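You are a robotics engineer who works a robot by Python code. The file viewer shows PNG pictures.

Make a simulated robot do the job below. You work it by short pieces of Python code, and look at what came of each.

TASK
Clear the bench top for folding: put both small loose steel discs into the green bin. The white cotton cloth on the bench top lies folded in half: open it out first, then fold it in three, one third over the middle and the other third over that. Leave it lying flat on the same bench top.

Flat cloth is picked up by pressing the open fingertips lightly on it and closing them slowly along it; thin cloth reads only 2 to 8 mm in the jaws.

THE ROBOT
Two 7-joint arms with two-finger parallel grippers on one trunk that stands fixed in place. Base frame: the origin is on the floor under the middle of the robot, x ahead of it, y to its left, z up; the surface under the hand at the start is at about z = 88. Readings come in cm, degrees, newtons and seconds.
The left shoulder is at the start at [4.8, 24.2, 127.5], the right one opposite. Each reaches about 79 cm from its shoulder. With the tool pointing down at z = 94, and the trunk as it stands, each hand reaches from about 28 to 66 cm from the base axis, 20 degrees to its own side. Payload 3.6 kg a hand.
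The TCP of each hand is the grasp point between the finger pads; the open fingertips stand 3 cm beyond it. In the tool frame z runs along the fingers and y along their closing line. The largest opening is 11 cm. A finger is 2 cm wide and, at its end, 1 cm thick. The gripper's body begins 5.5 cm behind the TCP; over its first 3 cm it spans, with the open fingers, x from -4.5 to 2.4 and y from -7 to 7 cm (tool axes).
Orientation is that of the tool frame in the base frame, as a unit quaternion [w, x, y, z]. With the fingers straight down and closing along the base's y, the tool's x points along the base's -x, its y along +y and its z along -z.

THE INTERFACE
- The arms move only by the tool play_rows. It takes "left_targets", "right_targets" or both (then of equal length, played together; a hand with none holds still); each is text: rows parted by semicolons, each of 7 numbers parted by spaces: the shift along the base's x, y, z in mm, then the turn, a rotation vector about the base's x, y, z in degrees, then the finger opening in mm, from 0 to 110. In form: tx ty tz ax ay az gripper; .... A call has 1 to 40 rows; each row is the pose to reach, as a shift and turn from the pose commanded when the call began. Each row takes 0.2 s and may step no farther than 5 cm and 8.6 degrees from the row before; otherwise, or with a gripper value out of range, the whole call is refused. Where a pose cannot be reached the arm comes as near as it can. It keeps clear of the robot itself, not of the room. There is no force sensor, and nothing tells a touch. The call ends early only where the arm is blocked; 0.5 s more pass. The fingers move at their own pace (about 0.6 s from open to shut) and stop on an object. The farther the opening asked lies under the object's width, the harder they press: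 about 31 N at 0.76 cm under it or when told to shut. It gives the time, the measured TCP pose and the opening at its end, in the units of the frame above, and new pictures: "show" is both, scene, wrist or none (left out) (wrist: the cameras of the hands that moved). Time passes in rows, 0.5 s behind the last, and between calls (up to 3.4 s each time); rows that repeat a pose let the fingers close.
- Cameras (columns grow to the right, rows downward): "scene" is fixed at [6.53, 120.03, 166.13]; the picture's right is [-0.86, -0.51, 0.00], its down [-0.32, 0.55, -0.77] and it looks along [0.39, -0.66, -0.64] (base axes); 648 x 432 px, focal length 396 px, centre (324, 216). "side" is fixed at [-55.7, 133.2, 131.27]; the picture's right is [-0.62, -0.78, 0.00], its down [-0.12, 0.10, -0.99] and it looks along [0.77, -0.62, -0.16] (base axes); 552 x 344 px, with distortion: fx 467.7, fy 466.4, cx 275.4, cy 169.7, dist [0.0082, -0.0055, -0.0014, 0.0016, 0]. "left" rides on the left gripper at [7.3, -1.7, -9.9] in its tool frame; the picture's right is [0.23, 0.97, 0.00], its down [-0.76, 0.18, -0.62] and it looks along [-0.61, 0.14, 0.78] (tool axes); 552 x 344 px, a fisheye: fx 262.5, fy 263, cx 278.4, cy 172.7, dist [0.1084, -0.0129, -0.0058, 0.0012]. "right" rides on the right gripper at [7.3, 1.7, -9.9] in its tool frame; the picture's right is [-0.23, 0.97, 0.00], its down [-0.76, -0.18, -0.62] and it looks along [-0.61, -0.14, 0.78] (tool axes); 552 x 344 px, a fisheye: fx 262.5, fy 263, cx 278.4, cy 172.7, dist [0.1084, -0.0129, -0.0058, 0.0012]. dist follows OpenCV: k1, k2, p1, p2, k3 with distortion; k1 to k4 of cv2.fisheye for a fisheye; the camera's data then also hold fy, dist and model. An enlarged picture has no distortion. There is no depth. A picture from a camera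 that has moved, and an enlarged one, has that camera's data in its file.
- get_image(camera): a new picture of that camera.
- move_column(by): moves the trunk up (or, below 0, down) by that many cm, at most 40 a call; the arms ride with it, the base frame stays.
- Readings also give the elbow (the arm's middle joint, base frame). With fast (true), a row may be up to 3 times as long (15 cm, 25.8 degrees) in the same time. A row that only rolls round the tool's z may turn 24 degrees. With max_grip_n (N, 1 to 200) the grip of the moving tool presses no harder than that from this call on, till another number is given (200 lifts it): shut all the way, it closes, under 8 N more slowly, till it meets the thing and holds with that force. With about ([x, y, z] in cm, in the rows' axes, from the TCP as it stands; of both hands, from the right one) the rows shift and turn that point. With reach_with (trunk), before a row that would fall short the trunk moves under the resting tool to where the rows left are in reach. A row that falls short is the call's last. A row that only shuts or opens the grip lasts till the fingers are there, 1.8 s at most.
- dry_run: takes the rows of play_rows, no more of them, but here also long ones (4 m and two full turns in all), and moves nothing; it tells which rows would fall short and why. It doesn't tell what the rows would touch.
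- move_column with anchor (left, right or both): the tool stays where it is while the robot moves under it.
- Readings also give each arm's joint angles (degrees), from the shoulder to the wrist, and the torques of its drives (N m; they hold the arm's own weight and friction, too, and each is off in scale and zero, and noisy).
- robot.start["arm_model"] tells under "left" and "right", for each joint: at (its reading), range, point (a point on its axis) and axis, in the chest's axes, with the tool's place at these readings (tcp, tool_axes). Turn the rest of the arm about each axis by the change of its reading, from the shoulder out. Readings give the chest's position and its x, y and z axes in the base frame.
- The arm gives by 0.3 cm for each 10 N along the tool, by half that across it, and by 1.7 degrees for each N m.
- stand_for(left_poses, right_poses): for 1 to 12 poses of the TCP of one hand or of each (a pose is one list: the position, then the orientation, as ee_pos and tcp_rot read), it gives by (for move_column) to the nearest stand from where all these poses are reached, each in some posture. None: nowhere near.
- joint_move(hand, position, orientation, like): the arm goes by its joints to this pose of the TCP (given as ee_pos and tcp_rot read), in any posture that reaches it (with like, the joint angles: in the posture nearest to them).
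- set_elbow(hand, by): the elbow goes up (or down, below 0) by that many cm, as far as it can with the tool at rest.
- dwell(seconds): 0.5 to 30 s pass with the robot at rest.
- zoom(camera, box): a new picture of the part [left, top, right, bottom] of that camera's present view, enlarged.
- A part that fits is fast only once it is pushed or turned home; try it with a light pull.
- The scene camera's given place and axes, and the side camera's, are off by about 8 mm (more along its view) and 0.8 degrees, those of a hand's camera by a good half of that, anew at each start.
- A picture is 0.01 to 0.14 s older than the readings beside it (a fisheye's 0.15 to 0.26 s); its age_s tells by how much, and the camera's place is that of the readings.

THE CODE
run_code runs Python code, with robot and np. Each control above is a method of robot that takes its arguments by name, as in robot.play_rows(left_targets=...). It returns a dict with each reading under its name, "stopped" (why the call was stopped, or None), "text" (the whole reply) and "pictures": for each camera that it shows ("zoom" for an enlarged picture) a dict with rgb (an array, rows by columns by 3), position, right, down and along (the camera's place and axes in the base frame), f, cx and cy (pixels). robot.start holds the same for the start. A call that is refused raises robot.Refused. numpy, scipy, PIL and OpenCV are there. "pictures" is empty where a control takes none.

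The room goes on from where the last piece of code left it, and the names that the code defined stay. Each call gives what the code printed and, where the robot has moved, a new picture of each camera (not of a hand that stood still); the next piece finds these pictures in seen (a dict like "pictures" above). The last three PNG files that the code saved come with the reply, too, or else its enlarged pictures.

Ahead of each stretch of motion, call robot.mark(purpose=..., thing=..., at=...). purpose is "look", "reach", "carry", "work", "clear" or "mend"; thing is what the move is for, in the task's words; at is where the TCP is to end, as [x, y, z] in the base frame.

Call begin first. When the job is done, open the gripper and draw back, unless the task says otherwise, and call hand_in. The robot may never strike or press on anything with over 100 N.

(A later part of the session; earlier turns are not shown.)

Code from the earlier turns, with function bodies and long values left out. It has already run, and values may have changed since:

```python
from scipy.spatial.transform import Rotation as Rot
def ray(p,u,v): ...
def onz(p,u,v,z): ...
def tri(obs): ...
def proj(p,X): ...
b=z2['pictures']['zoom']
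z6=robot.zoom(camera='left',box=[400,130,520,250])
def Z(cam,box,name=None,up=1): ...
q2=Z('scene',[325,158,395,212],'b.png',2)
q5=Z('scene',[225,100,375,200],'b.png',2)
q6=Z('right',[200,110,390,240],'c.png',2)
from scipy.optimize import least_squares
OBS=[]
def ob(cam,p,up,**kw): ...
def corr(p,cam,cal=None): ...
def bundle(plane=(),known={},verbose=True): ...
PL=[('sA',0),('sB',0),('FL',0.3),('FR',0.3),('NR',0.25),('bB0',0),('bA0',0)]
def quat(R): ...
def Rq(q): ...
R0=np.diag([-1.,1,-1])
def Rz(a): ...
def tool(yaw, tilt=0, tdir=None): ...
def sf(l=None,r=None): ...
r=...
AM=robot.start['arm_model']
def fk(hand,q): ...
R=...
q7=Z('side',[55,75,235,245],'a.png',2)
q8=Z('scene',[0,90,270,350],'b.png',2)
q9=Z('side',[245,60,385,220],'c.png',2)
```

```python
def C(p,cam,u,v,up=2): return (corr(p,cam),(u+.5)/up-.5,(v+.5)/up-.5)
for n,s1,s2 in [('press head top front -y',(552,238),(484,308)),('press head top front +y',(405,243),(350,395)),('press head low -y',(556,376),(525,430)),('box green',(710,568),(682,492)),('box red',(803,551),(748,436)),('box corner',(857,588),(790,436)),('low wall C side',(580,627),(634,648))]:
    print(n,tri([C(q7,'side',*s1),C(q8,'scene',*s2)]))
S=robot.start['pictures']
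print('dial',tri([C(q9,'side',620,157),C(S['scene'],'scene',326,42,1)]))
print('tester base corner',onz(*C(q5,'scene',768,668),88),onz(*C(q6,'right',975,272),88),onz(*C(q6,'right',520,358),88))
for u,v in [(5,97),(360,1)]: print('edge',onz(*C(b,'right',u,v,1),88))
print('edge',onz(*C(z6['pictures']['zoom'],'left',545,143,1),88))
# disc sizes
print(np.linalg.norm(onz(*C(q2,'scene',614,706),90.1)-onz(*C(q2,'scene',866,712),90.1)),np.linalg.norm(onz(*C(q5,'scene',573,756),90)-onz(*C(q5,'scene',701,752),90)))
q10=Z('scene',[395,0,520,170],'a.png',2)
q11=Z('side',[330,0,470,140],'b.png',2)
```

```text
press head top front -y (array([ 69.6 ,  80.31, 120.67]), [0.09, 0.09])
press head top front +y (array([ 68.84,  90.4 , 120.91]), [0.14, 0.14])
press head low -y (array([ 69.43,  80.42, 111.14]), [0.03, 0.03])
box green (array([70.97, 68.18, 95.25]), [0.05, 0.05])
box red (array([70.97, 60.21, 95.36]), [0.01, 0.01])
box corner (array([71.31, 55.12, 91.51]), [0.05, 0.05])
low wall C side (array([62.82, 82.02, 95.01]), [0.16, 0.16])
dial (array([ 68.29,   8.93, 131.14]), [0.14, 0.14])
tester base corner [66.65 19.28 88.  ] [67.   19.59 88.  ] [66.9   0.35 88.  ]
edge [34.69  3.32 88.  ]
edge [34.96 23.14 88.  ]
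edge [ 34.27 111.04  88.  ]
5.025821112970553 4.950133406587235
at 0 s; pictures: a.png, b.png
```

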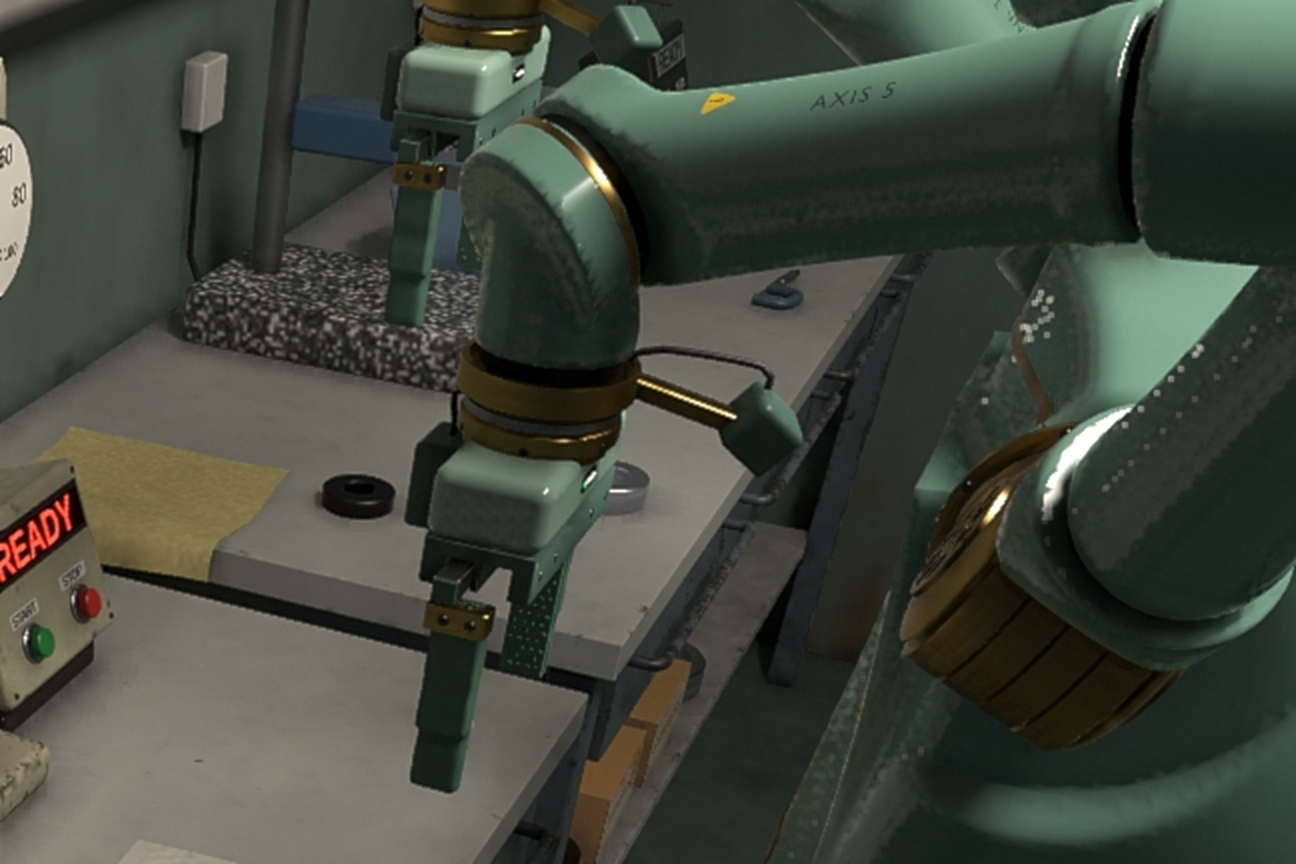

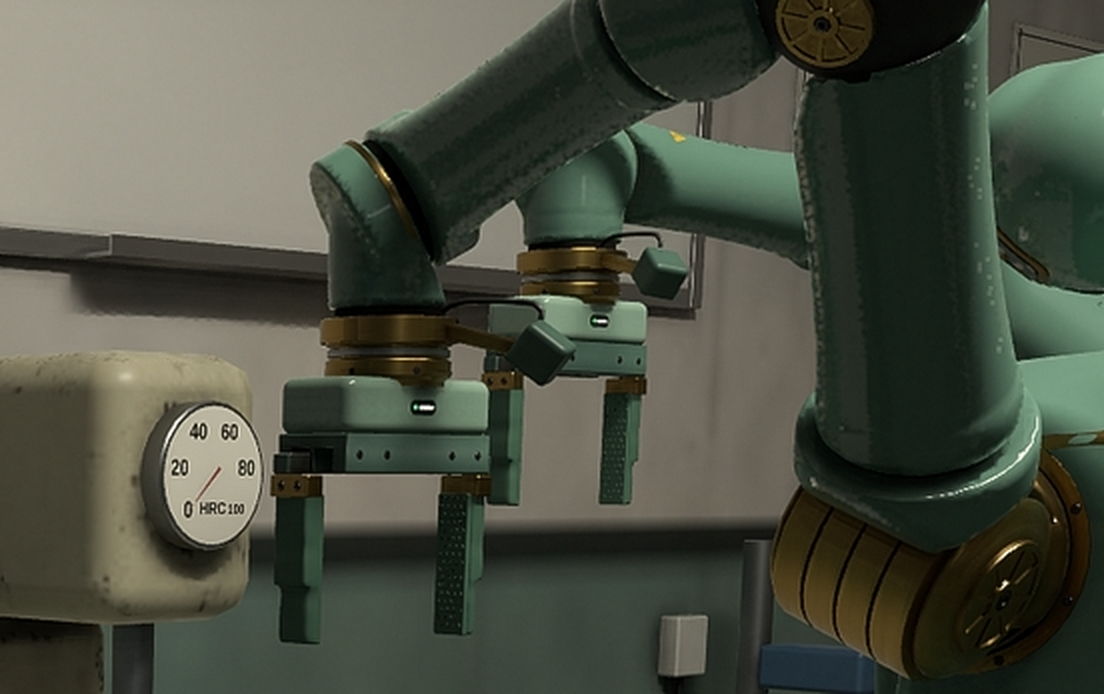

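```python
OBS[:]=[o for o in OBS if not (o[0]=='side' and o[2]=='s1')]
ob('scene',q10,2,tL1=(435,786),tL2=(522,672),tR1=(403,323))
ob('side',q11,2,tL1=(293,642),tL2=(448.5,633),tR2=(609.5,503))
KN=dict(tL1=np.array([25.57,45.48,122.66]),tL2=np.array([25.57,33.48,122.66]),tR1=np.array([41.11,9.78,129.18]),tR2=np.array([41.11,-2.22,129.18]))
P,TZ=bundle(PL,KN)
from scipy.spatial.transform import Slerp
from scipy.interpolate import PchipInterpolator
CMD={h:[np.array(robot.start[h+'_ee_pos']),Rq(robot.start[h+'_tcp_rot']),110.] for h in ('left','right')}
LAST=robot.start
def sync(r,hands=('left','right')):
    for h in hands: CMD[h][0]=np.array(r[h+'_ee_pos']);CMD[h][1]=Rq(r[h+'_tcp_rot'])
def path(h,wps,n=None,step=3.5,rstep=6.5,ease=True):
    # smooth path through waypoints (pos,R,grip) -> list of poses
    p0,Ra,g0=CMD[h]
    ps=[p0]+[np.array(w[0],float) for w in wps];Rs=[Ra]+[w[1] for w in wps];gs=[g0]+[w[2] for w in wps]
    rv=np.array([Rot.from_matrix(R@Ra.T).as_rotvec(degrees=True) for R in Rs])
    d=[max(np.linalg.norm(ps[i+1]-ps[i])/step,np.degrees(Rot.from_matrix(Rs[i+1]@Rs[i].T).magnitude())/rstep,0.3) for i in range(len(wps))]
    t=np.concatenate([[0],np.cumsum(d)])
    f=PchipInterpolator(t,np.column_stack([ps,rv,gs]))
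    if n is None: n=int(np.ceil(t[-1]*1.15))+1
    u=np.arange(1,n+1)/n
    if ease: u=u-0.5*np.sin(2*np.pi*u)/(2*np.pi)*0.7
    V=f(u*t[-1])
    return [(v[:3],Rot.from_rotvec(v[3:6],degrees=True).as_matrix()@Ra,v[6]) for v in V]
def rows(h,poses):
    p0,Ra,_=CMD[h]
    return ';'.join(' '.join('%.2f'%x for x in [*((np.array(p)-p0)*10),*Rot.from_matrix(R@Ra.T).as_rotvec(degrees=True),min(110,max(0,g))]) for p,R,g in poses)
def dry(left=None,right=None):
    kw={h+'_targets':rows(h,ps) for h,ps in (('left',left),('right',right)) if ps}
    r=robot.dry_run(**kw);print(r['text']);return r
def show(r,hands=('left','right')):
    print('t',r['time'],'stopped',r['stopped'])
    for h in hands:
        e=np.array(r[h+'_ee_pos'])
        print(h,e,'err',e-CMD[h][0],'rot',Rot.from_matrix(Rq(r[h+'_tcp_rot'])@CMD[h][1].T).as_rotvec(degrees=True),'w',r[h+'_gripper_width'],'elbow',r[h+'_elbow'],'\n  q',r[h+'_joint angles'],'tau',r[h+'_joint torques'])
def play(left=None,right=None,**k):
    global LAST
    kw={h+'_targets':rows(h,ps) for h,ps in (('left',left),('right',right)) if ps}
    r=robot.play_rows(**kw,**k);LAST=r;hs=[]
    for h,ps in (('left',left),('right',right)):
        if ps: CMD[h]=[np.array(ps[-1][0],float),ps[-1][1],ps[-1][2]];hs.append(h)
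    show(r,hs)
    if r['stopped']: print(r['text'])
    return r
pl=path('left',[((P['dark'][0],P['dark'][1],130),tool(0),80)])
print(len(pl));dry(pl)
```

```text
cost 11.932093263540727 table 87.82192569054038 0.21207730735416652
{'scene': array([-0.01,  0.27, -0.23,  0.61,  1.07, -0.2 ]), 'side': array([ 0.08,  0.29,  0.39,  0.01, -0.09, -0.21]), 'left': array([ 0.1 , -0.02,  0.14, -0.16,  0.02,  0.33]), 'right': array([-0.03, -0.06,  0.29, -0.01,  0.07, -0.26])}
FL [55.35 26.39 88.08] [0.23 0.23 0.22]
FR [56.73  4.61 88.12] [0.24 0.28 0.22]
NR [46.92  3.67 88.03] [0.21 0.27 0.21]
anvil [75.18 10.02 93.85] [0.31 0.29 0.26]
bA [ 49.87 100.92 100.43] [0.33 0.29 0.26]
bA0 [ 50.12 100.36  87.83] [0.4  0.3  0.23]
bB [ 38.34  91.89 100.36] [0.28 0.27 0.23]
bB0 [38.93 91.92 87.85] [0.3  0.28 0.22]
bC [ 63.75  82.6  100.51] [0.61 0.39 0.43]
bD [ 52.84  73.73 100.33] [0.51 0.4  0.39]
dark [43.52 25.82 89.91] [0.2  0.22 0.2 ]
gb [71.18 -7.1  95.15] [0.32 0.35 0.26]
light [66.38 29.66 89.75] [0.3  0.26 0.27]
rb [ 71.13 -15.23  95.14] [0.34 0.4  0.27]
s1 [71.17 -2.99 92.36] [0.32 0.34 0.3 ]
s2 [ 71.23 -19.35  92.31] [0.36 0.43 0.29]
s3 [ 75.41  -2.98 103.82] [0.32 0.32 0.26]
sA [40.2   4.7  87.86] [0.2  0.26 0.22]
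sB [58.   -8.64 87.83] [0.27 0.33 0.22]
tL1 [ 25.56  45.49 122.66] [0.09 0.09 0.08]
tL2 [ 25.55  33.47 122.66] [0.09 0.09 0.08]
tR1 [ 41.11   9.77 129.22] [0.09 0.1  0.09]
tR2 [ 41.11  -2.22 129.2 ] [0.1  0.1  0.09]
9
every row is in reach
at 0 s; pictures: scene, side
```

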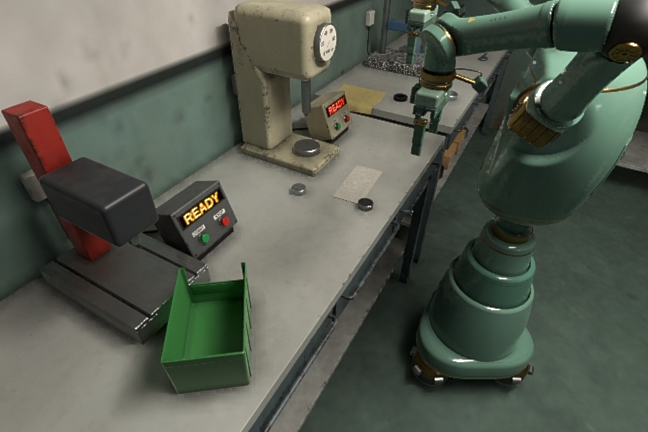

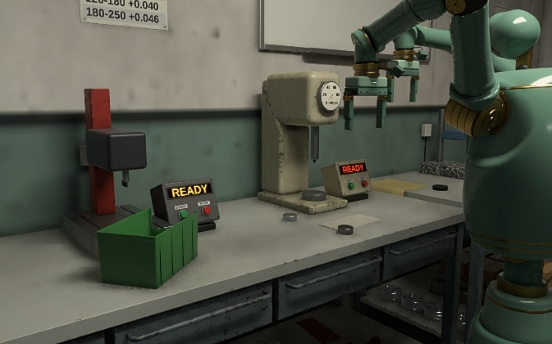

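```python
robot.mark(purpose='reach',thing='dark steel disc',at=[43.5,25.8,102])
pl=path('left',[((43.5,25.8,132),tool(0),80)])
r=play(pl)
r=robot.move_column(by=-30);print(r['text']);LAST=r
```

```text
t 1.8 stopped None
left [ 35.82  31.42 129.15] err [-7.68  5.62 -2.85] rot [ 0.   -0.23  0.23] w 8.91 elbow [12.25, 48.52, 145.88] 
  q [-10.3, 126.4, 36.7, 113.3, 164.4, -110.2, 75.9] tau [7.07, 7.45, 5.18, -4.01, -0.04, 0.17, -0.1]
time: 5.8
left_ee_pos: [45.08, 31.48, 92.98]
left_tcp_rot: [-0.131, 0.009, 0.991, -0.021]
left_gripper_width: 8.85
left_joint angles: [-7.5, 125.8, 34.9, 113.3, 165.1, -108.5, 72.5]
left_joint torques: [8.41, 7.11, 5.68, -3.47, 0.28, 0.08, -0.06]
left_elbow: [26.35, 48.49, 115.36]
right_ee_pos: [41.33, 3.4, 103.51]
right_tcp_rot: [-0.004, 0.001, 1.0, 0.001]
right_gripper_width: 10.99
right_joint angles: [148.3, 7.3, -85.6, 95.5, -90.5, 115.9, -127.4]
right_joint torques: [13.28, 4.46, 6.28, -4.38, 0.01, -0.11, 0.06]
right_elbow: [39.61, -25.4, 118.22]
trunk travel left (down, up): [-11.3, 65.1]
chest position: [13.02, -0.06, 100.07]
chest axes: [[0.9329, -0.0004, -0.3602], [0.0004, 1.0, 0.0001], [0.3602, -0.0002, 0.9329]]
stopped: the arm was blocked; the commanded pose is now the measured one
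the left hand was carried 9.3 cm aside
at 6 s; pictures: scene, right, left, side
```

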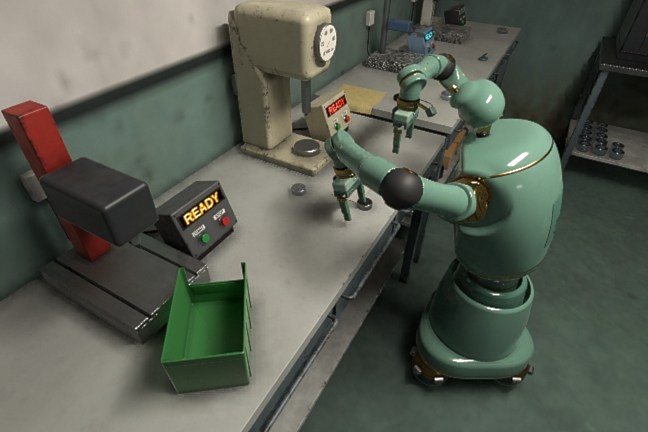

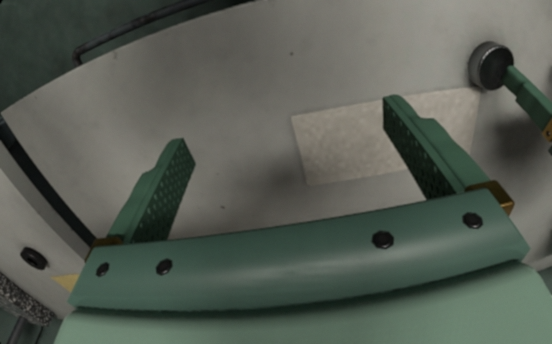

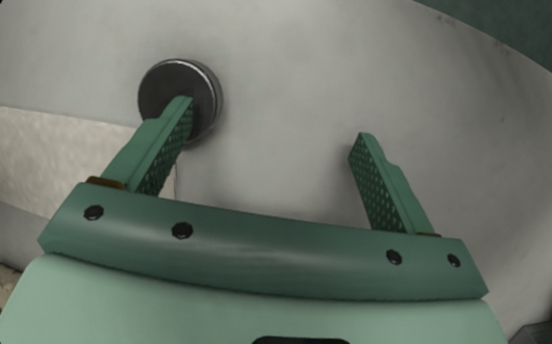

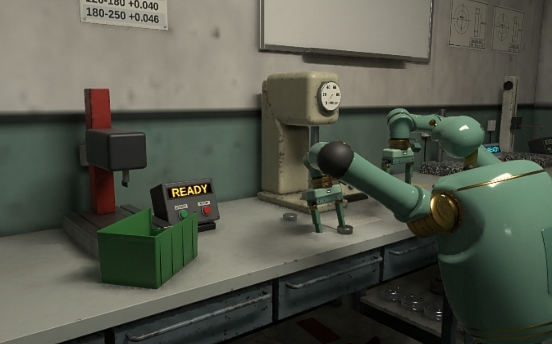

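```python
sync(r);CMD['left'][2]=88.5
print('dark now',onz(*C(seen['left'],'left',179,99,1),89.9),onz(*C(seen['right'],'right',494,65,1),89.9))
def chest(r=None):
    r=r or LAST
    return np.array(r['chest position']),np.array(r['chest axes']).T
def fkb(h,q,ch=None):
    c0,Rc=ch or chest();p,R,pts=fk(h,q);return c0+Rc@p,Rc@R,pts@Rc.T+c0
print(fkb('left',r['left_joint angles'])[0],fkb('right',r['right_joint angles'])[0])
def ik(h,p,R,q0,ch=None,w=0.002,mid=0.0):
    rg=np.array(AM[h]['range']);q0=np.clip(q0,rg[:,0]+.1,rg[:,1]-.1)
    def f(q):
        a,B,pts=fkb(h,q,ch)
        m=np.minimum(q-rg[:,0],rg[:,1]-q)
        return np.concatenate([a-p,Rot.from_matrix(B@R.T).as_rotvec()*30,w*(q-q0),mid*np.maximum(0,25-m)])
    s=least_squares(f,q0,bounds=(rg[:,0],rg[:,1]),max_nfev=60)
    return s.x,np.linalg.norm(s.fun[:6])
rng=np.random.default_rng(0)
def sols(h,p,R,n=30):
    rg=np.array(AM[h]['range']);out=[]
    for i in range(n):
        q,e=ik(h,np.array(p,float),R,rng.uniform(rg[:,0],rg[:,1]),w=0.0005)
        if e<0.1:
            out.append((q,fkb(h,q)[2][3],np.minimum(q-rg[:,0],rg[:,1]-q).min()))
    out.sort(key=lambda o:(o[0][5]>0,o[1][2]))
    for q,e,m in out: print(q.round(),'elbow',e.round(),'margin',round(m))
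    return out
print('dark');_=sols('left',(43.5,25.8,95),tool(0),24)
print('light');_=sols('left',(66.4,29.7,91.3),tool(0),16)
print('bin');_=sols('left',(52,81,99.5),tool(40,38),16)
```

```text
dark now [43.37 25.53 89.9 ] [43.46 25.08 89.9 ]
[45.02 31.38 93.05] [ 41.23   3.3  103.57]
dark
[ 126.   62.  -76.  127.  164. -136.  120.] elbow [ 31.  50. 105.] margin 0
[ -19.  120.   63.  127.  155. -111.   97.] elbow [ 27.  50. 112.] margin 9
[ 13. 145.  19. 127. 160. -75.  60.] elbow [ 21.  41. 125.] margin 2
[ 13. 147.  18. 127. 162. -73.  57.] elbow [ 21.  40. 125.] margin 0
[ 127.   62.  -78.  127. -117.  135. -162.] elbow [ 31.  50. 105.] margin 10
[  -9.  124.   51.  127.  -90.  102. -154.] elbow [ 26.  49. 115.] margin 17
[  13.  147.   18.  127.  -59.   73. -163.] elbow [ 21.  40. 125.] margin 0
light
[ 105.   34.  -55.   68.  142. -159.   98.] elbow [42. 40. 98.] margin 5
[ 111.   37.  -67.   68.  138. -144.   87.] elbow [ 41.  41. 100.] margin 20
[ 116.   38.  -78.   68.  138. -135.   80.] elbow [ 41.  41. 102.] margin 26
[ -37.  147.   51.   68.  153. -100.   55.] elbow [ 39.  39. 112.] margin 0
[ 108.   36.  -62.   68. -164.  149.  148.] elbow [42. 40. 99.] margin 0
[ -45.  143.   68.   68. -106.  110.  172.] elbow [ 40.  41. 109.] margin 0
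[ -45.  143.   68.   68. -106.  110.  172.] elbow [ 40.  41. 109.] margin 0
[ -45.  143.   68.   68. -106.  110.  172.] elbow [ 40.  41. 109.] margin 0
[139. -22. 121.  68.  28. 100. 113.] elbow [ 42.  15. 112.] margin 1
bin
[ 109.   53.   25.   36.   23. -106.    9.] elbow [ 33.  50. 101.] margin 34
[ 151.   74. -112.   36.  107.  -83.   23.] elbow [ 24.  53. 106.] margin 19
[-27. 106.  64.  36. 109. -82.  23.] elbow [ 24.  53. 106.] margin 34
[136.  40.  83.  36. -61. -83. -17.] elbow [ 35.  46. 109.] margin 34
[146.  40. 102.  36. -90. -72. -20.] elbow [ 33.  46. 111.] margin 24
[ -8. 122. -11.  36. 163. -62.   7.] elbow [ 25.  51. 112.] margin 1
[ -13.  130.  -33.   36. -164.  -59.   -5.] elbow [ 27.  49. 113.] margin 0
[106.  62.  -0.  36. 164. 105. 132.] elbow [ 30.  52. 101.] margin 0
[ 125.   74.  -63.   36. -148.   93.  149.] elbow [ 26.  53. 103.] margin 16
[117.  46.  47.  36. 111. 101. 116.] elbow [ 35.  48. 104.] margin 34
[118.  46.  49.  36. 109. 100. 115.] elbow [ 35.  48. 104.] margin 34
[125.  42.  64.  36.  93.  94. 114.] elbow [ 35.  47. 106.] margin 34
[ 167.   70. -147.   36.  -98.   75.  158.] elbow [ 24.  53. 108.] margin 0
at 6 s; pictures: none, as the robot has not moved
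```

```python
def best(h,p,R,q0,zmin=103):
    rg=np.array(AM[h]['range'])
    def f(q):
        a,B,pts=fkb(h,q)
        m=np.minimum(q-rg[:,0],rg[:,1]-q)
        return np.concatenate([(a-p)*3,Rot.from_matrix(B@R.T).as_rotvec()*100,0.0005*(q-q0),0.02*np.maximum(0,35-m),[0.3*max(0,zmin-pts[3][2])]])
    s=least_squares(f,np.clip(q0,rg[:,0]+.1,rg[:,1]-.1),bounds=(rg[:,0],rg[:,1]),max_nfev=80)
    q=s.x;return q,np.linalg.norm(s.fun[:6])/3,np.minimum(q-rg[:,0],rg[:,1]-q).min(),fkb(h,q)[2][3]
tests=[('dark',(43.4,25.5,91.3),tool(0)),('dark20',(43.4,25.5,91.3),tool(0,20)),('light',(66.4,29.7,91.3),tool(0)),('light20',(66.4,29.7,91.3),tool(0,20)),
('far-90',(54.5,23,91),tool(-90)),('far0',(54.5,23,91),tool(0)),('far90',(54.5,23,91),tool(90)),('near-90',(37,22,91),tool(-90)),('near0',(37,22,91),tool(0)),('near90',(37,22,91),tool(90)),('near-90t',(37,22,91),tool(-90,30,0)),('top',(46,23,101),tool(-90))]
for nm,q0 in [('A',[-19,120,63,127,155,-111,60]),('B',[127,40,-78,110,140,-135,60]),('C',[135,30,-78,110,-110,125,-100]),('D',[-9,124,51,127,-90,102,-100])]:
    print(nm)
    for n,p,R in tests:
        o=[best('left',np.array(p,float),R,np.array(q0[:6]+[j7],float)) for j7 in (-120,0,120)]
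        q,e,m,el=max(o,key=lambda t:t[2]-100*t[1])
        print('  ',n,q.round(),'err %.2f margin %.0f'%(e,m),el.round())
```

```text
A
   dark [ -23.  119.   61.  130.  147. -104.   96.] err 0.00 margin 14 [ 28.  50. 111.]
   dark20 [ -31.  111.   75.  144.  127. -104.  106.] err 0.05 margin 0 [ 26.  52. 107.]
   light [ -48.  142.   73.   68.  144. -113.   65.] err 0.00 margin 5 [ 40.  41. 108.]
   light20 [-38. 133.  63.  90. 122. -84.  65.] err 0.00 margin 14 [ 35.  45. 110.]
   far-90 [ -38.  133.   69.  105.  144. -105.   -2.] err 0.00 margin 14 [ 36.  45. 111.]
   far0 [ -38.  133.   69.  105.  144. -105.   87.] err 0.00 margin 14 [ 36.  45. 111.]
   far90 [-22. 141.  47. 105. 148. -88. 164.] err 0.01 margin 6 [ 34.  42. 117.]
   near-90 [-19. 122.  63. 143. 149. -98.  16.] err 0.00 margin 1 [ 28.  49. 113.]
   near0 [-19. 122.  63. 143. 149. -98. 106.] err 0.00 margin 1 [ 28.  49. 113.]
   near90 [ -36.  119.   82.  143.  152. -110. -154.] err 0.00 margin 1 [ 30.  50. 109.]
   near-90t [ -40.  121.   93.  144.  136. -114.   33.] err 7.89 margin 0 [ 31.  49. 109.]
   top [ -11.  132.   60.  115.  164. -110.    2.] err 0.24 margin 0 [ 28.  46. 118.]
B
   dark [ 139.   64.  -98.  130.  150. -117.  106.] err 0.00 margin 14 [ 30.  51. 107.]
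   dark20 [ 135.   70.  -90.  144.  130. -111.  110.] err 0.04 margin 0 [ 27.  52. 105.]
   light [ 119.   39.  -83.   68.  139. -131.   78.] err 0.00 margin 25 [ 41.  41. 103.]
   light20 [ 120.   50.  -85.   90.  116. -105.   73.] err 0.00 margin 48 [ 37.  46. 103.]
   far-90 [ 135.   48. -102.  105.  144. -112.    3.] err 0.00 margin 20 [ 36.  45. 108.]
   far0 [ 135.   48. -102.  105.  144. -112.   93.] err 0.00 margin 20 [ 36.  45. 108.]
   far90 [ 118.   48.  -80.  105.  146. -130. -164.] err 0.00 margin 8 [ 38.  45. 103.]
   near-90 [ 140.   61.  -94.  143.  152. -112.   28.] err 0.00 margin 1 [ 30.  50. 108.]
   near0 [ 140.   61.  -94.  143.  152. -112.  118.] err 0.00 margin 1 [ 30.  50. 108.]
   near90 [ 135.   61.  -88.  143.  154. -116. -148.] err 0.00 margin 1 [ 31.  50. 106.]
   near-90t [ 148.   59.  -96.  144.  133. -108.   29.] err 7.88 margin 0 [ 30.  49. 110.]
   top [ 168.   49. -119.  115.  164. -111.    3.] err 0.24 margin 0 [ 28.  46. 117.]
C
   dark [ 138.   64.  -97.  130. -109.  117. -152.] err 0.00 margin 14 [ 30.  51. 107.]
   dark20 [ 136.   70.  -91.  144. -122.  110. -142.] err 0.04 margin 0 [ 27.  52. 105.]
   light [ 118.   38.  -81.   68. -138.  132.  162.] err 0.00 margin 10 [ 41.  41. 103.]
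   light20 [ 140.   48. -114.   90. -109.   86. -164.] err 0.00 margin 8 [ 36.  45. 109.]
   far-90 [ 127.   49.  -91.  105. -118.  120.  107.] err 0.00 margin 39 [ 37.  46. 106.]
   far0 [ 140.   47. -108.  105. -104.  107. -159.] err 0.00 margin 13 [ 36.  45. 110.]
   far90 [ 132.   48.  -97.  105. -113.  116.  -72.] err 0.00 margin 38 [ 36.  45. 107.]
   near-90 [ 131.   61.  -83.  143. -105.  119.  134.] err 0.00 margin 1 [ 31.  50. 106.]
   near0 [ 135.   61.  -88.  143. -103.  116. -136.] err 0.00 margin 1 [ 31.  50. 107.]
   near90 [ 135.   61.  -88.  143. -103.  116.  -46.] err 0.00 margin 1 [ 31.  50. 107.]
   near-90t [ 147.   59.  -95.  144. -116.  108.  140.] err 7.88 margin 0 [ 30.  49. 110.]
   top [ 142.   53.  -87.  115. -111.  136.  106.] err 0.00 margin 28 [ 33.  47. 110.]
D
   dark [ -25.  119.   64.  130. -100.  106. -150.] err 0.00 margin 14 [ 28.  50. 110.]
   dark20 [ -23.  112.   66.  144. -115.   99. -137.] err 0.05 margin 0 [ 25.  52. 109.]
   light [ -52.  142.   81.   68. -118.  118.  169.] err 0.00 margin 3 [ 40.  41. 107.]
   light20 [ -35.  134.   57.   90. -103.   80. -163.] err 0.01 margin 9 [ 35.  45. 111.]
   far-90 [ -37.  134.   68.  105. -102.  104.  111.] err 0.00 margin 13 [ 35.  45. 111.]
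   far0 [ -35.  134.   65.  105.  -99.  102. -158.] err 0.00 margin 13 [ 35.  45. 112.]
   far90 [ -37.  134.   68.  105. -102.  104.  -69.] err 0.00 margin 13 [ 35.  45. 111.]
   near-90 [-32. 119.  77. 143. -97. 107. 136.] err 0.00 margin 1 [ 29.  50. 110.]
   near0 [ -32.  119.   77.  143.  -97.  107. -134.] err 0.00 margin 1 [ 29.  50. 110.]
   near90 [-32. 119.  77. 143. -97. 107. -44.] err 0.00 margin 1 [ 29.  50. 110.]
   near-90t [ -42.  121.   95.  144. -121.  116.  137.] err 7.89 margin 0 [ 31.  49. 108.]
   top [ -32.  127.   85.  115. -105.  129.  108.] err 0.00 margin 20 [ 32.  47. 112.]
at 6 s; pictures: none, as the robot has not moved
```

```python
class Short(Exception): pass
def play(left=None,right=None,tol=0.8,**k):
    global LAST
    kw={h+'_targets':rows(h,ps) for h,ps in (('left',left),('right',right)) if ps}
    r=robot.play_rows(**kw,**k);LAST=r;hs=[]
    for h,ps in (('left',left),('right',right)):
        if ps: CMD[h]=[np.array(ps[-1][0],float),ps[-1][1],ps[-1][2]];hs.append(h)
    show(r,hs)
    extra=[l for l in r['text'].split('\n') if not l.startswith(('time','left_','right_','trunk travel','chest'))]
    if extra: print(extra)
    print('chest',r['chest position'])
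    if r['stopped'] or any(np.linalg.norm(np.array(r[h+'_ee_pos'])-CMD[h][0])>tol for h in hs):
        print(r['text']);sync(r,hs);raise Short()
    return r
robot.mark(purpose='mend',thing='dark steel disc',at=[43.45,25.6,96])
pl=path('left',[((44.8,31.0,95.6),tool(0,-9),86),((43.45,25.6,96),tool(0),80)],n=8)
d=dry(pl)
if d['text'].startswith('every'): r=play(pl)
```

```text
left hand would fall short: row 1, 2, 3, 4 (row 1: joint 5 at its end (1 is at the shoulder); short by 0.8 cm and 2.0 degrees; another posture of the arm reaches the last pose; with reach_with the robot looks for a place from which the rows are in reach)
at 6 s; pictures: scene, side
```

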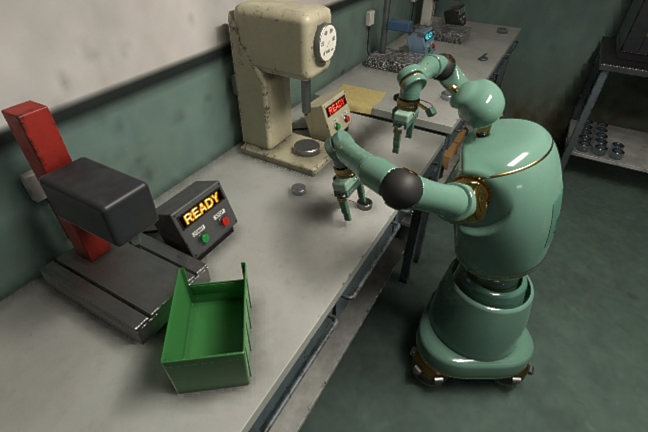

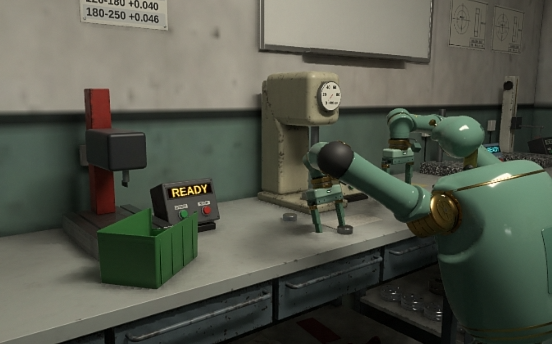

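```python
def trace(h,poses,q=None,every=1):
    q=np.array(LAST[h+'_joint angles']) if q is None else q
    for i,(p,R,g) in enumerate(poses):
        q,e=ik(h,np.array(p),R,q,w=0.004,mid=0.001)
        if i%every==0 or i==len(poses)-1: print(i+1,np.array(p),q.round(),'%.2f'%e,fkb(h,q)[2][3].round())
    return q
pl=path('left',[((45.3,31.3,94.2),tool(0,-3),87),((44.6,28.5,95.3),tool(0,3),84),((43.45,25.6,95),tool(0,3),80)],n=7,ease=False)
trace('left',pl);d=dry(pl)
```

```text
1 [45.22 31.47 93.2 ] [  -6.  125.   35.  115.  162. -107.   74.] 0.00 [ 26.  49. 115.]
2 [45.28 31.43 93.53] [  -5.  124.   36.  117.  159. -106.   75.] 0.00 [ 25.  49. 115.]
3 [45.3  31.36 93.94] [  -3.  122.   36.  119.  156. -104.   76.] 0.00 [ 24.  49. 115.]
4 [45.23 30.98 94.48] [  -1.  121.   37.  121.  153. -103.   78.] 0.00 [ 24.  50. 115.]
5 [44.77 29.09 95.23] [  0. 122.  39. 125. 151. -99.  81.] 0.00 [ 23.  50. 115.]
6 [44.2  27.34 95.28] [ -0. 124.  41. 127. 151. -97.  83.] 0.00 [ 24.  49. 116.]
7 [43.45 25.6  95.  ] [ -1. 126.  42. 129. 151. -94.  85.] 0.00 [ 24.  48. 117.]
every row is in reach
at 6 s; pictures: scene, side
```

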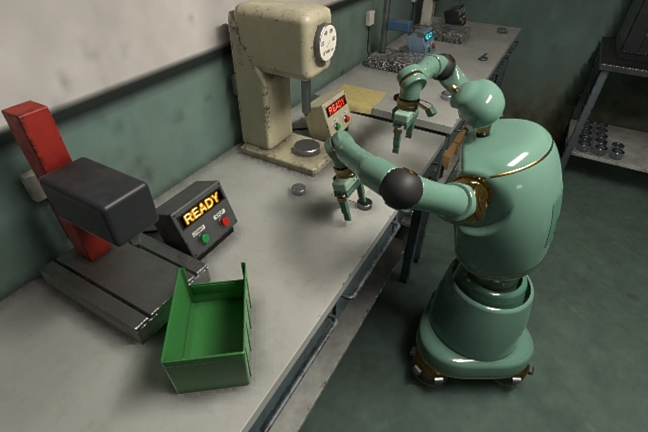

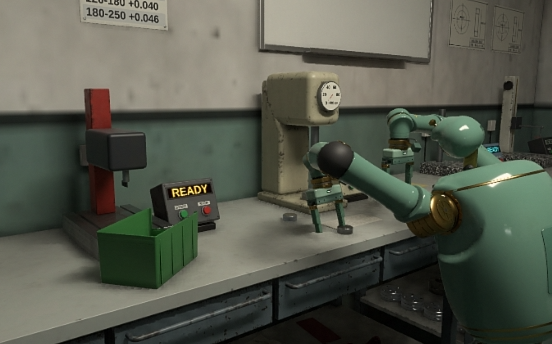

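```python
r=play(pl)
zl=Z('left',[170,10,400,200],'a.png',1)
```

```text
t 8.0 stopped None
left [43.32 25.59 95.06] err [-0.13 -0.01  0.06] rot [0.67 0.14 0.71] w 7.97 elbow [24.27, 47.66, 117.74] 
  q [0.8, 128.0, 40.8, 128.7, 151.7, -93.1, 84.4] tau [6.97, 6.08, 4.88, -4.31, 0.09, -0.04, -0.15]
["left joints allow a turn about the tool's z of: [290.0, -110.0]"]
chest [13.16, 0.05, 100.0]
at 8 s; pictures: scene, left, side, a.png
```

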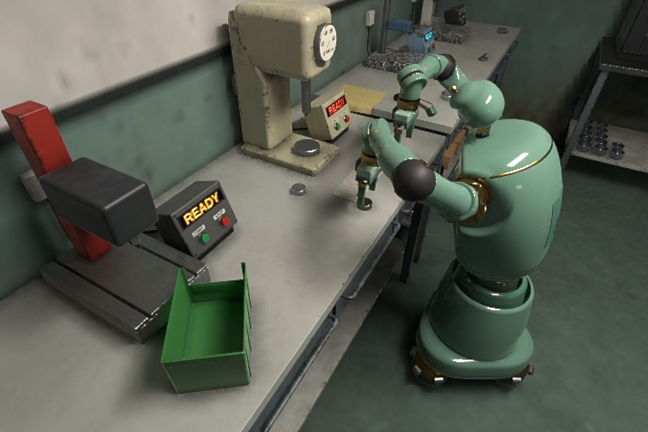

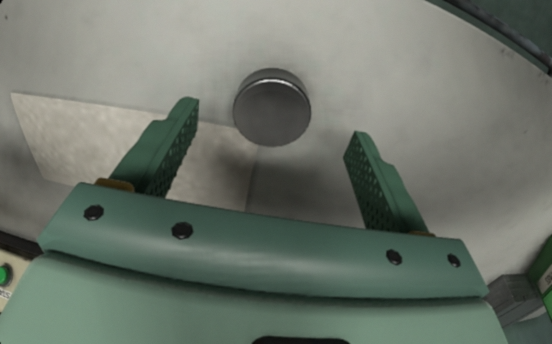

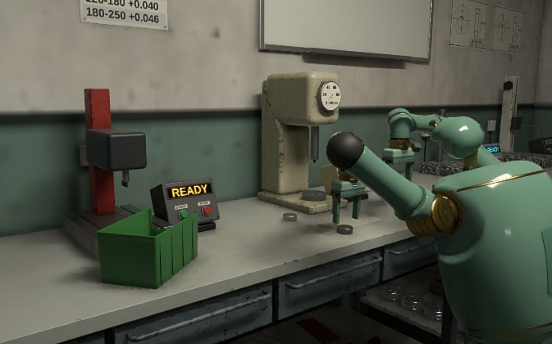

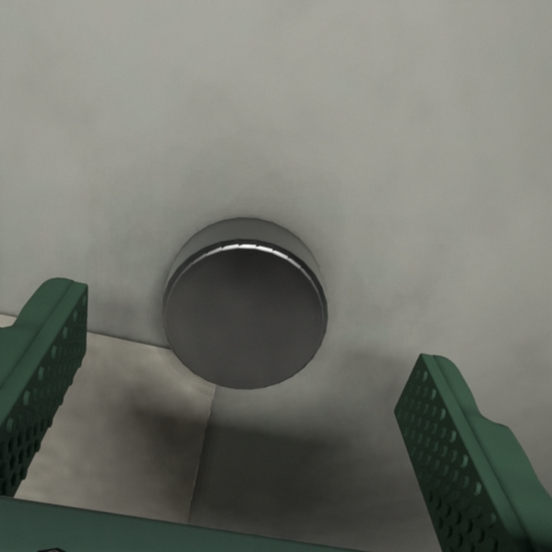

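```python
def circ(p,cam,uv,z,up=1):
    X=np.array([onz(*C(p,cam,u,v,up),z)[:2] for u,v in uv])
    s=np.linalg.lstsq(np.column_stack([2*X,np.ones(len(X))]),(X**2).sum(1),rcond=None)[0]
    return s[:2],np.sqrt(s[2]+s[:2]@s[:2])
print(circ(zl,'left',[(164,316),(327,316),(246,241),(246,389)],89.85))
bD=P['bD'][:2];bl=(P['bB'][:2]-bD)+(P['bA'][:2]-P['bC'][:2]);bl/=np.linalg.norm(bl);bs=np.array([bl[1],-bl[0]])
def tobin(X): X=np.atleast_2d(X);return np.column_stack([(X[:,:2]-bD)@bs,(X[:,:2]-bD)@bl,X[:,2]])
print(tobin([P[k] for k in ('bA','bB','bC','bD')]))
BOX=[((0,0,87),(0.5,23.2,100.5)),((13.8,0,87),(14.4,23.2,100.5)),((0,22.7,87),(14.4,23.2,100.5)),((0,0,87),(14.4,0.6,95.1)),((0,0,87),(1.3,0.5,100.5)),((13,0,87),(14.4,0.5,100.5))]
def grid(x,y,z,d=0.7):
    g=np.stack(np.meshgrid(*[np.linspace(a,b,max(2,int((b-a)/d)+1)) for a,b in (x,y,z)],indexing='ij'),-1)
    m=np.zeros(g.shape[:3],bool);m[[0,-1]]=1;m[:,[0,-1]]=1;m[:,:,[0,-1]]=1
    return g[m]
th=np.linspace(0,2*np.pi,24,endpoint=False)
GP=np.vstack([grid((-1,1),(2.5,5),(-5.5,3)),grid((-1,1),(-5,-2.5),(-5.5,3)),grid((-4.5,2.4),(-7,7),(-11,-5.5)),grid((6,10),(-3.7,0.2),(-13,-8.7)),
  np.array([[4*np.cos(t),4*np.sin(t),z] for t in th for z in np.arange(-22,-11,1.)]),np.array([[2.5*np.cos(t),2.5*np.sin(t),z] for t in th for z in (1.4,3.5)])])
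def clear(p,R):
    X=tobin(GP@R.T+p);m=9
    for lo,hi in BOX:
        dd=np.maximum(np.array(lo)-X,X-np.array(hi));m=min(m,(np.linalg.norm(np.maximum(dd,0),axis=1)+np.minimum(dd.max(1),0)).min())
    return m
SH=fkb('left',LAST['left_joint angles'])[2][1];print('shoulder',SH)
from scipy.optimize import differential_evolution
def mk(x): return np.array([*(bD+x[0]*bs+x[1]*bl),x[2]]),tool(x[3],x[4],x[5])
def cost(x,lmin,sh):
    p,R=mk(x);dc=tobin(p+2.4*R[:,2])[0]
    return dc[2]+20*max(0,1.1-clear(p,R))+20*max(0,np.linalg.norm(p-19*R[:,2]-sh)-59.2)+20*max(0,3.6-dc[0])+20*max(0,lmin-dc[1])
for lmin in (4,8):
    s=differential_evolution(cost,[(1,11),(1,12),(92,104),(0,110),(10,70),(10,110)],args=(lmin,SH),seed=1,maxiter=45,popsize=10,polish=False)
    p,R=mk(s.x);print(s.x,s.fun,p,clear(p,R),tobin(p+2.4*R[:,2]))
```

```text
(array([43.69, 25.38]), np.float64(2.440289233251064))
[[ 14.35  23.28 100.43]
 [ -0.29  23.23 100.36]
 [ 14.06   0.3  100.51]
 [  0.     0.   100.33]]
shoulder [14.99 24.2  99.32]
[ 6.65  8.74 99.17 55.27 46.71 68.37] 97.52382526400729 [52.73 84.71 99.17] 1.110681697911382 [[ 8.16  9.62 97.52]]
[ 6.04  8.13 99.22 55.75 43.43 64.78] 97.47454342530972 [52.62 83.86 99.22] 1.1779938042256974 [[ 7.52  8.88 97.47]]
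at 8 s; pictures: none, as the robot has not moved
```

```python
from scipy.optimize import minimize
res_=[]
for x0 in [(4,5,98.5,38,36,38),(4,4,98,50,36,50),(5,3,98,70,45,65),(7,3,97,90,55,75),(5,4,99,218,40,45),(7,3,98,250,50,65),(7,3,98,-20,50,65),(7,3,98,160,50,65)]:
    s=minimize(cost,x0,args=(4,SH),method='Nelder-Mead',options=dict(maxfev=700,initial_simplex=np.vstack([x0,np.array(x0)+np.diag([1,1,1,8,5,8])])))
    s=minimize(cost,s.x,args=(4,SH),method='Nelder-Mead',options=dict(maxfev=700,initial_simplex=np.vstack([s.x,np.array(s.x)+np.diag([.5,.5,.5,4,3,4])])))
    p,R=mk(s.x);print(s.x,round(s.fun,2),p,round(clear(p,R),2),tobin(p+2.4*R[:,2]));res_.append(s.x)
```

```text
[ 4.88  4.42 98.91 41.9  37.91 35.9 ] 97.02 [53.98 80.22 98.91] 1.1 [[ 6.36  4.37 97.02]]
[ 5.59  4.17 98.92 50.41 38.01 44.57] 97.02 [54.69 80.46 98.92] 1.1 [[ 7.06  4.35 97.02]]
[  1.62   9.38  58.87 232.08  60.07  55.43] 57.68 [48.36 82.13 58.87] 9 [[ 3.6  10.01 57.68]]
[ 6.85  3.21 96.36 90.67 51.21 85.11] 119.38 [56.28 80.47 96.36] -0.13 [[ 8.12  4.58 94.86]]
[  4.95   4.39  98.91 222.61  37.89  36.5 ] 97.01 [54.05 80.24 98.91] 1.1 [[ 6.43  4.36 97.01]]
[  2.53   3.37  57.2  372.83  63.96  54.92] 56.15 [52.76 77.94 57.2 ] 9 [[ 4.59  4.   56.15]]
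[  5.97   5.76  94.89 -24.09  50.03  74.5 ] 117.53 [54.02 81.95 94.89] -0.11 [[ 7.45  6.86 93.35]]
[  9.92   7.52  80.16 205.69  78.07  78.44] 103.85 [56.05 85.76 80.16] -0.11 [[11.7   9.05 79.67]]
at 8 s; pictures: none, as the robot has not moved
```

```python
robot.mark(purpose='reach',thing='dark steel disc',at=[43.6,25.4,91.3])
g=((43.55,25.45,91.3),tool(0,0))
pl=path('left',[(*g,68)],n=4)+[(*g,68),(*g,35)]
r=play(pl)
def binpose(s,l,z,yaw,tilt,az): return mk((s,l,z,yaw,tilt,az))
def chk(pl):
    print('clear',np.array([clear(np.array(p),R) for p,R,g in pl]));print('wrist',np.array([np.linalg.norm(p-19*R[:,2]-SH) for p,R,g in pl]))
pre=binpose(-3,5,107,43,42,41)
pl=path('left',[((43.4,25.8,95),tool(1,3),35),((44,42,103),tool(20,18),35),(*pre,35)])
chk(pl);trace('left',pl,every=2);dry(pl)
```

```text
t 10.2 stopped None
left [43.46 25.42 91.21] err [-0.09 -0.03 -0.09] rot [ 0.46 -0.11  0.8 ] w 4.94 elbow [26.15, 47.78, 116.79] 
  q [-5.2, 127.7, 40.1, 130.4, 146.4, -89.1, 84.5] tau [7.79, 6.5, 5.59, -4.13, 0.1, 0.05, -0.07]
["left joints allow a turn about the tool's z of: [290.0, -110.0]"]
chest [13.21, 0.07, 99.95]
clear [9.   9.   9.   9.   9.   9.   9.   9.   9.   9.   9.   9.   9.   9.
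 8.6  7.02 6.06 5.15 4.22 3.29]
wrist [30.87 31.13 31.33 31.64 32.14 32.92 34.02 35.29 36.54 37.99 39.64 41.4
 43.2  44.97 46.67 48.26 49.72 51.07 52.34 53.58]
1 [43.45 25.56 93.32] [ -2. 127.  41. 130. 149. -91.  84.] 0.00 [ 25.  48. 117.]
3 [43.41 26.47 96.39] [  4. 126.  41. 129. 152. -95.  86.] 0.00 [ 23.  48. 117.]
5 [43.53 30.19 99.19] [  12.  121.   36.  127.  154. -103.   89.] 0.00 [ 20.  50. 116.]
7 [ 43.78  37.   101.75] [  24.  113.   28.  123.  153. -115.   93.] 0.00 [ 17.  52. 113.]
9 [ 44.13  44.3  103.47] [  37.  104.   20.  117.  150. -127.   96.] 0.00 [ 15.  54. 108.]
11 [ 44.64  51.48 104.81] [  46.   96.   16.  109.  145. -140.   98.] 0.00 [ 16.  55. 104.]
13 [ 45.3   58.47 105.85] [  50.   90.   18.  100.  135. -145.   92.] 0.00 [ 17.  55. 101.]
15 [ 45.98  64.65 106.51] [  49.   90.   18.   90.  119. -133.   76.] 0.00 [ 17.  55. 101.]
17 [ 46.6   69.74 106.85] [  44.   94.   18.   80.  110. -117.   61.] 0.00 [ 16.  55. 103.]
19 [ 47.14  73.92 106.99] [  36.   98.   19.   71.  106. -104.   51.] 0.00 [ 16.  55. 105.]
20 [ 47.4   75.84 107.  ] [ 32. 100.  20.  66. 105. -97.  46.] 0.00 [ 17.  55. 106.]
every row is in reach
at 10 s; pictures: scene, left, side
```

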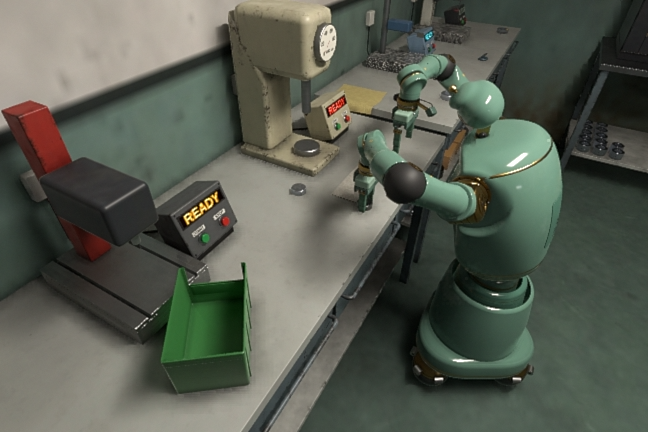

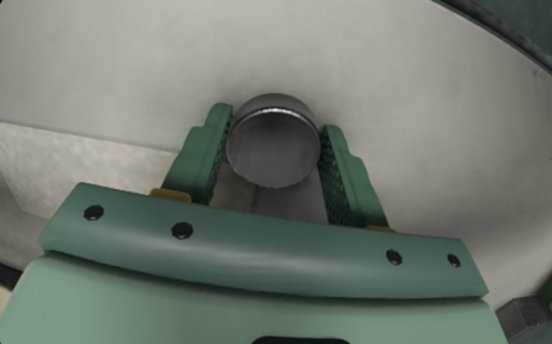

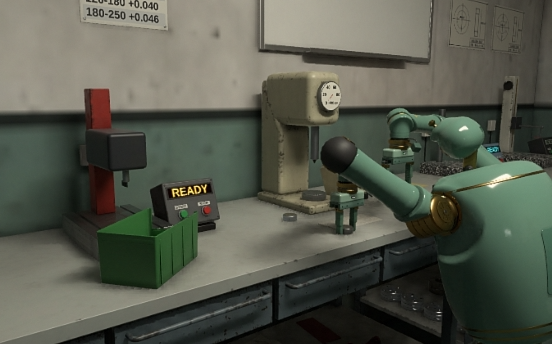

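```python
pl=path('left',[((43.5,25.9,94),tool(1,4),35),((45.5,42,99.5),tool(20,25),35),((46.5,62,105.5),tool(35,38),35),(*pre,35)])
chk(pl);trace('left',pl,every=3);d=dry(pl)
if d['text'].startswith('every'):
    robot.mark(purpose='carry',thing='dark steel disc',at=[53,81.5,99.2])
    r=play(pl)
```

```text
clear [9.   9.   9.   9.   9.   9.   9.   9.   9.   9.   9.   9.   9.   8.08
 6.56 5.72 4.87 4.07 3.29]
wrist [30.54 30.3  30.07 29.98 30.16 30.75 31.81 33.17 34.84 36.77 38.87 41.04
 43.18 45.24 47.18 48.96 50.59 52.11 53.58]
1 [43.5  25.71 93.36] [ -2. 127.  41. 130. 148. -91.  85.] 0.00 [ 25.  48. 117.]
4 [43.95 29.59 96.48] [  9. 119.  37. 132. 145. -97.  90.] 0.00 [ 21.  51. 115.]
7 [45.32 40.02 98.95] [  26.  100.   27.  128.  138. -118.   98.] 0.00 [ 17.  55. 106.]
10 [ 45.99  50.96 102.57] [  33.   87.   32.  116.  136. -142.  100.] 0.00 [18. 55. 99.]
13 [ 46.47  61.47 105.41] [  38.   85.   31.  100.  119. -138.   82.] 0.00 [18. 55. 99.]
16 [ 46.98  69.74 106.55] [  38.   90.   27.   83.  105. -119.   62.] 0.00 [ 17.  55. 101.]
19 [ 47.4   75.84 107.  ] [ 28.  99.  26.  66. 104. -99.  46.] 0.00 [ 17.  55. 106.]
every row is in reach
t 14.5 stopped None
left [ 47.39  75.92 107.06] err [-0.01  0.08  0.06] rot [-0.08  0.23  0.78] w 3.48 elbow [16.08, 54.21, 107.13] 
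  q [33.2, 102.7, 14.5, 65.3, 107.4, -94.7, 46.0] tau [4.97, 18.21, 5.73, 0.04, -0.24, 0.62, 0.04]
["left joints allow a turn about the tool's z of: [220.0, -160.0]"]
chest [13.17, 0.05, 99.99]
at 14 s; pictures: scene, left, side
```

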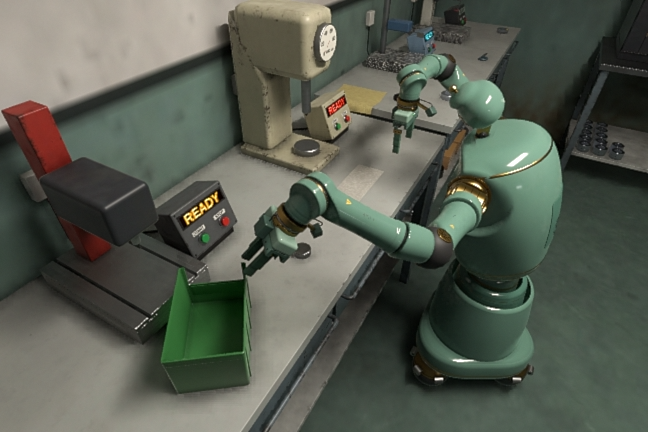

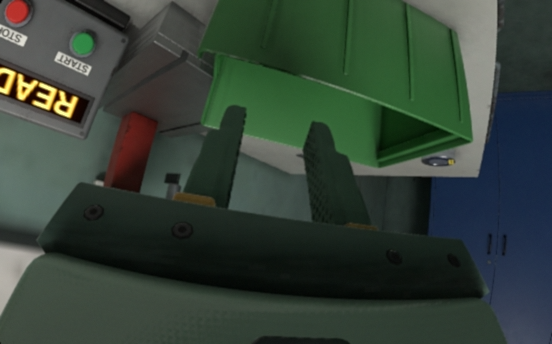

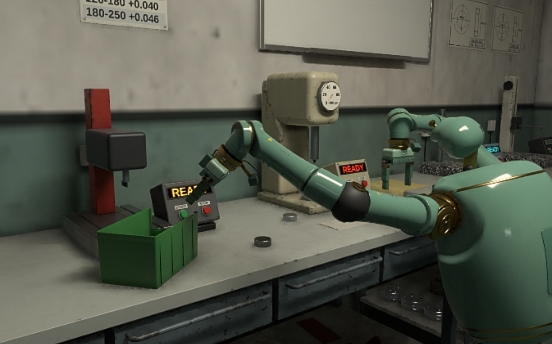

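```python
import os,glob
print(sorted(os.listdir('.')))
def camat(h,p,R):
    p0=robot.start['pictures'][h];T0=np.array(robot.start[h+'_ee_pos']);Rs=Rq(robot.start[h+'_tcp_rot']);M=R@Rs.T
    q={k:v for k,v in p0.items()};q['position']=np.array(p)+M@(p0['position']-T0)
    for k in ('right','down','along'): q[k]=M@p0[k]
    return q
Rg=Rot.from_rotvec([.46,-.11,.8],degrees=True).as_matrix()@tool(0)
cg=camat('left',(43.46,25.42,91.21),Rg)
print(circ(cg,'left',[(227,147),(322,147),(274,107),(274,188)],89.85))
for x in (-1,1):
  for y in (-2.47,2.47):
    print(x,y,[proj(corr(cg,'left'),np.array((43.46,25.42,91.21))+Rg@np.array([x,y,z]))[0] for z in (3,2,1.4,0)])
s1=Z('scene',[270,225,335,275],'a.png',1);s2=Z('side',[230,220,295,262],'b.png',1);s3=Z('left',[180,70,380,240],'c.png',2)
```

```text
['.link', '.mark', '.new', '.shown', 'a.png', 'b.png', 'c.png', 'now.json', 'pics', 'printed.txt']
(array([43.53, 25.35]), np.float64(2.45563333216602))
-1 -2.47 [array([230.57, 141.45]), array([227.94, 151.24]), array([226.23, 157.67]), array([221.82, 174.55])]
-1 2.47 [array([313.14, 157.06]), array([315.04, 167.29]), array([316.26, 173.97]), array([319.38, 191.34])]
1 -2.47 [array([235.2 , 110.22]), array([232.53, 118.82]), array([230.77, 124.54]), array([226.13, 139.85])]
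1 2.47 [array([323.86, 128.4 ]), array([326.6 , 137.74]), array([328.39, 143.91]), array([333.05, 160.23])]
at 14 s; pictures: a.png, b.png, c.png
```

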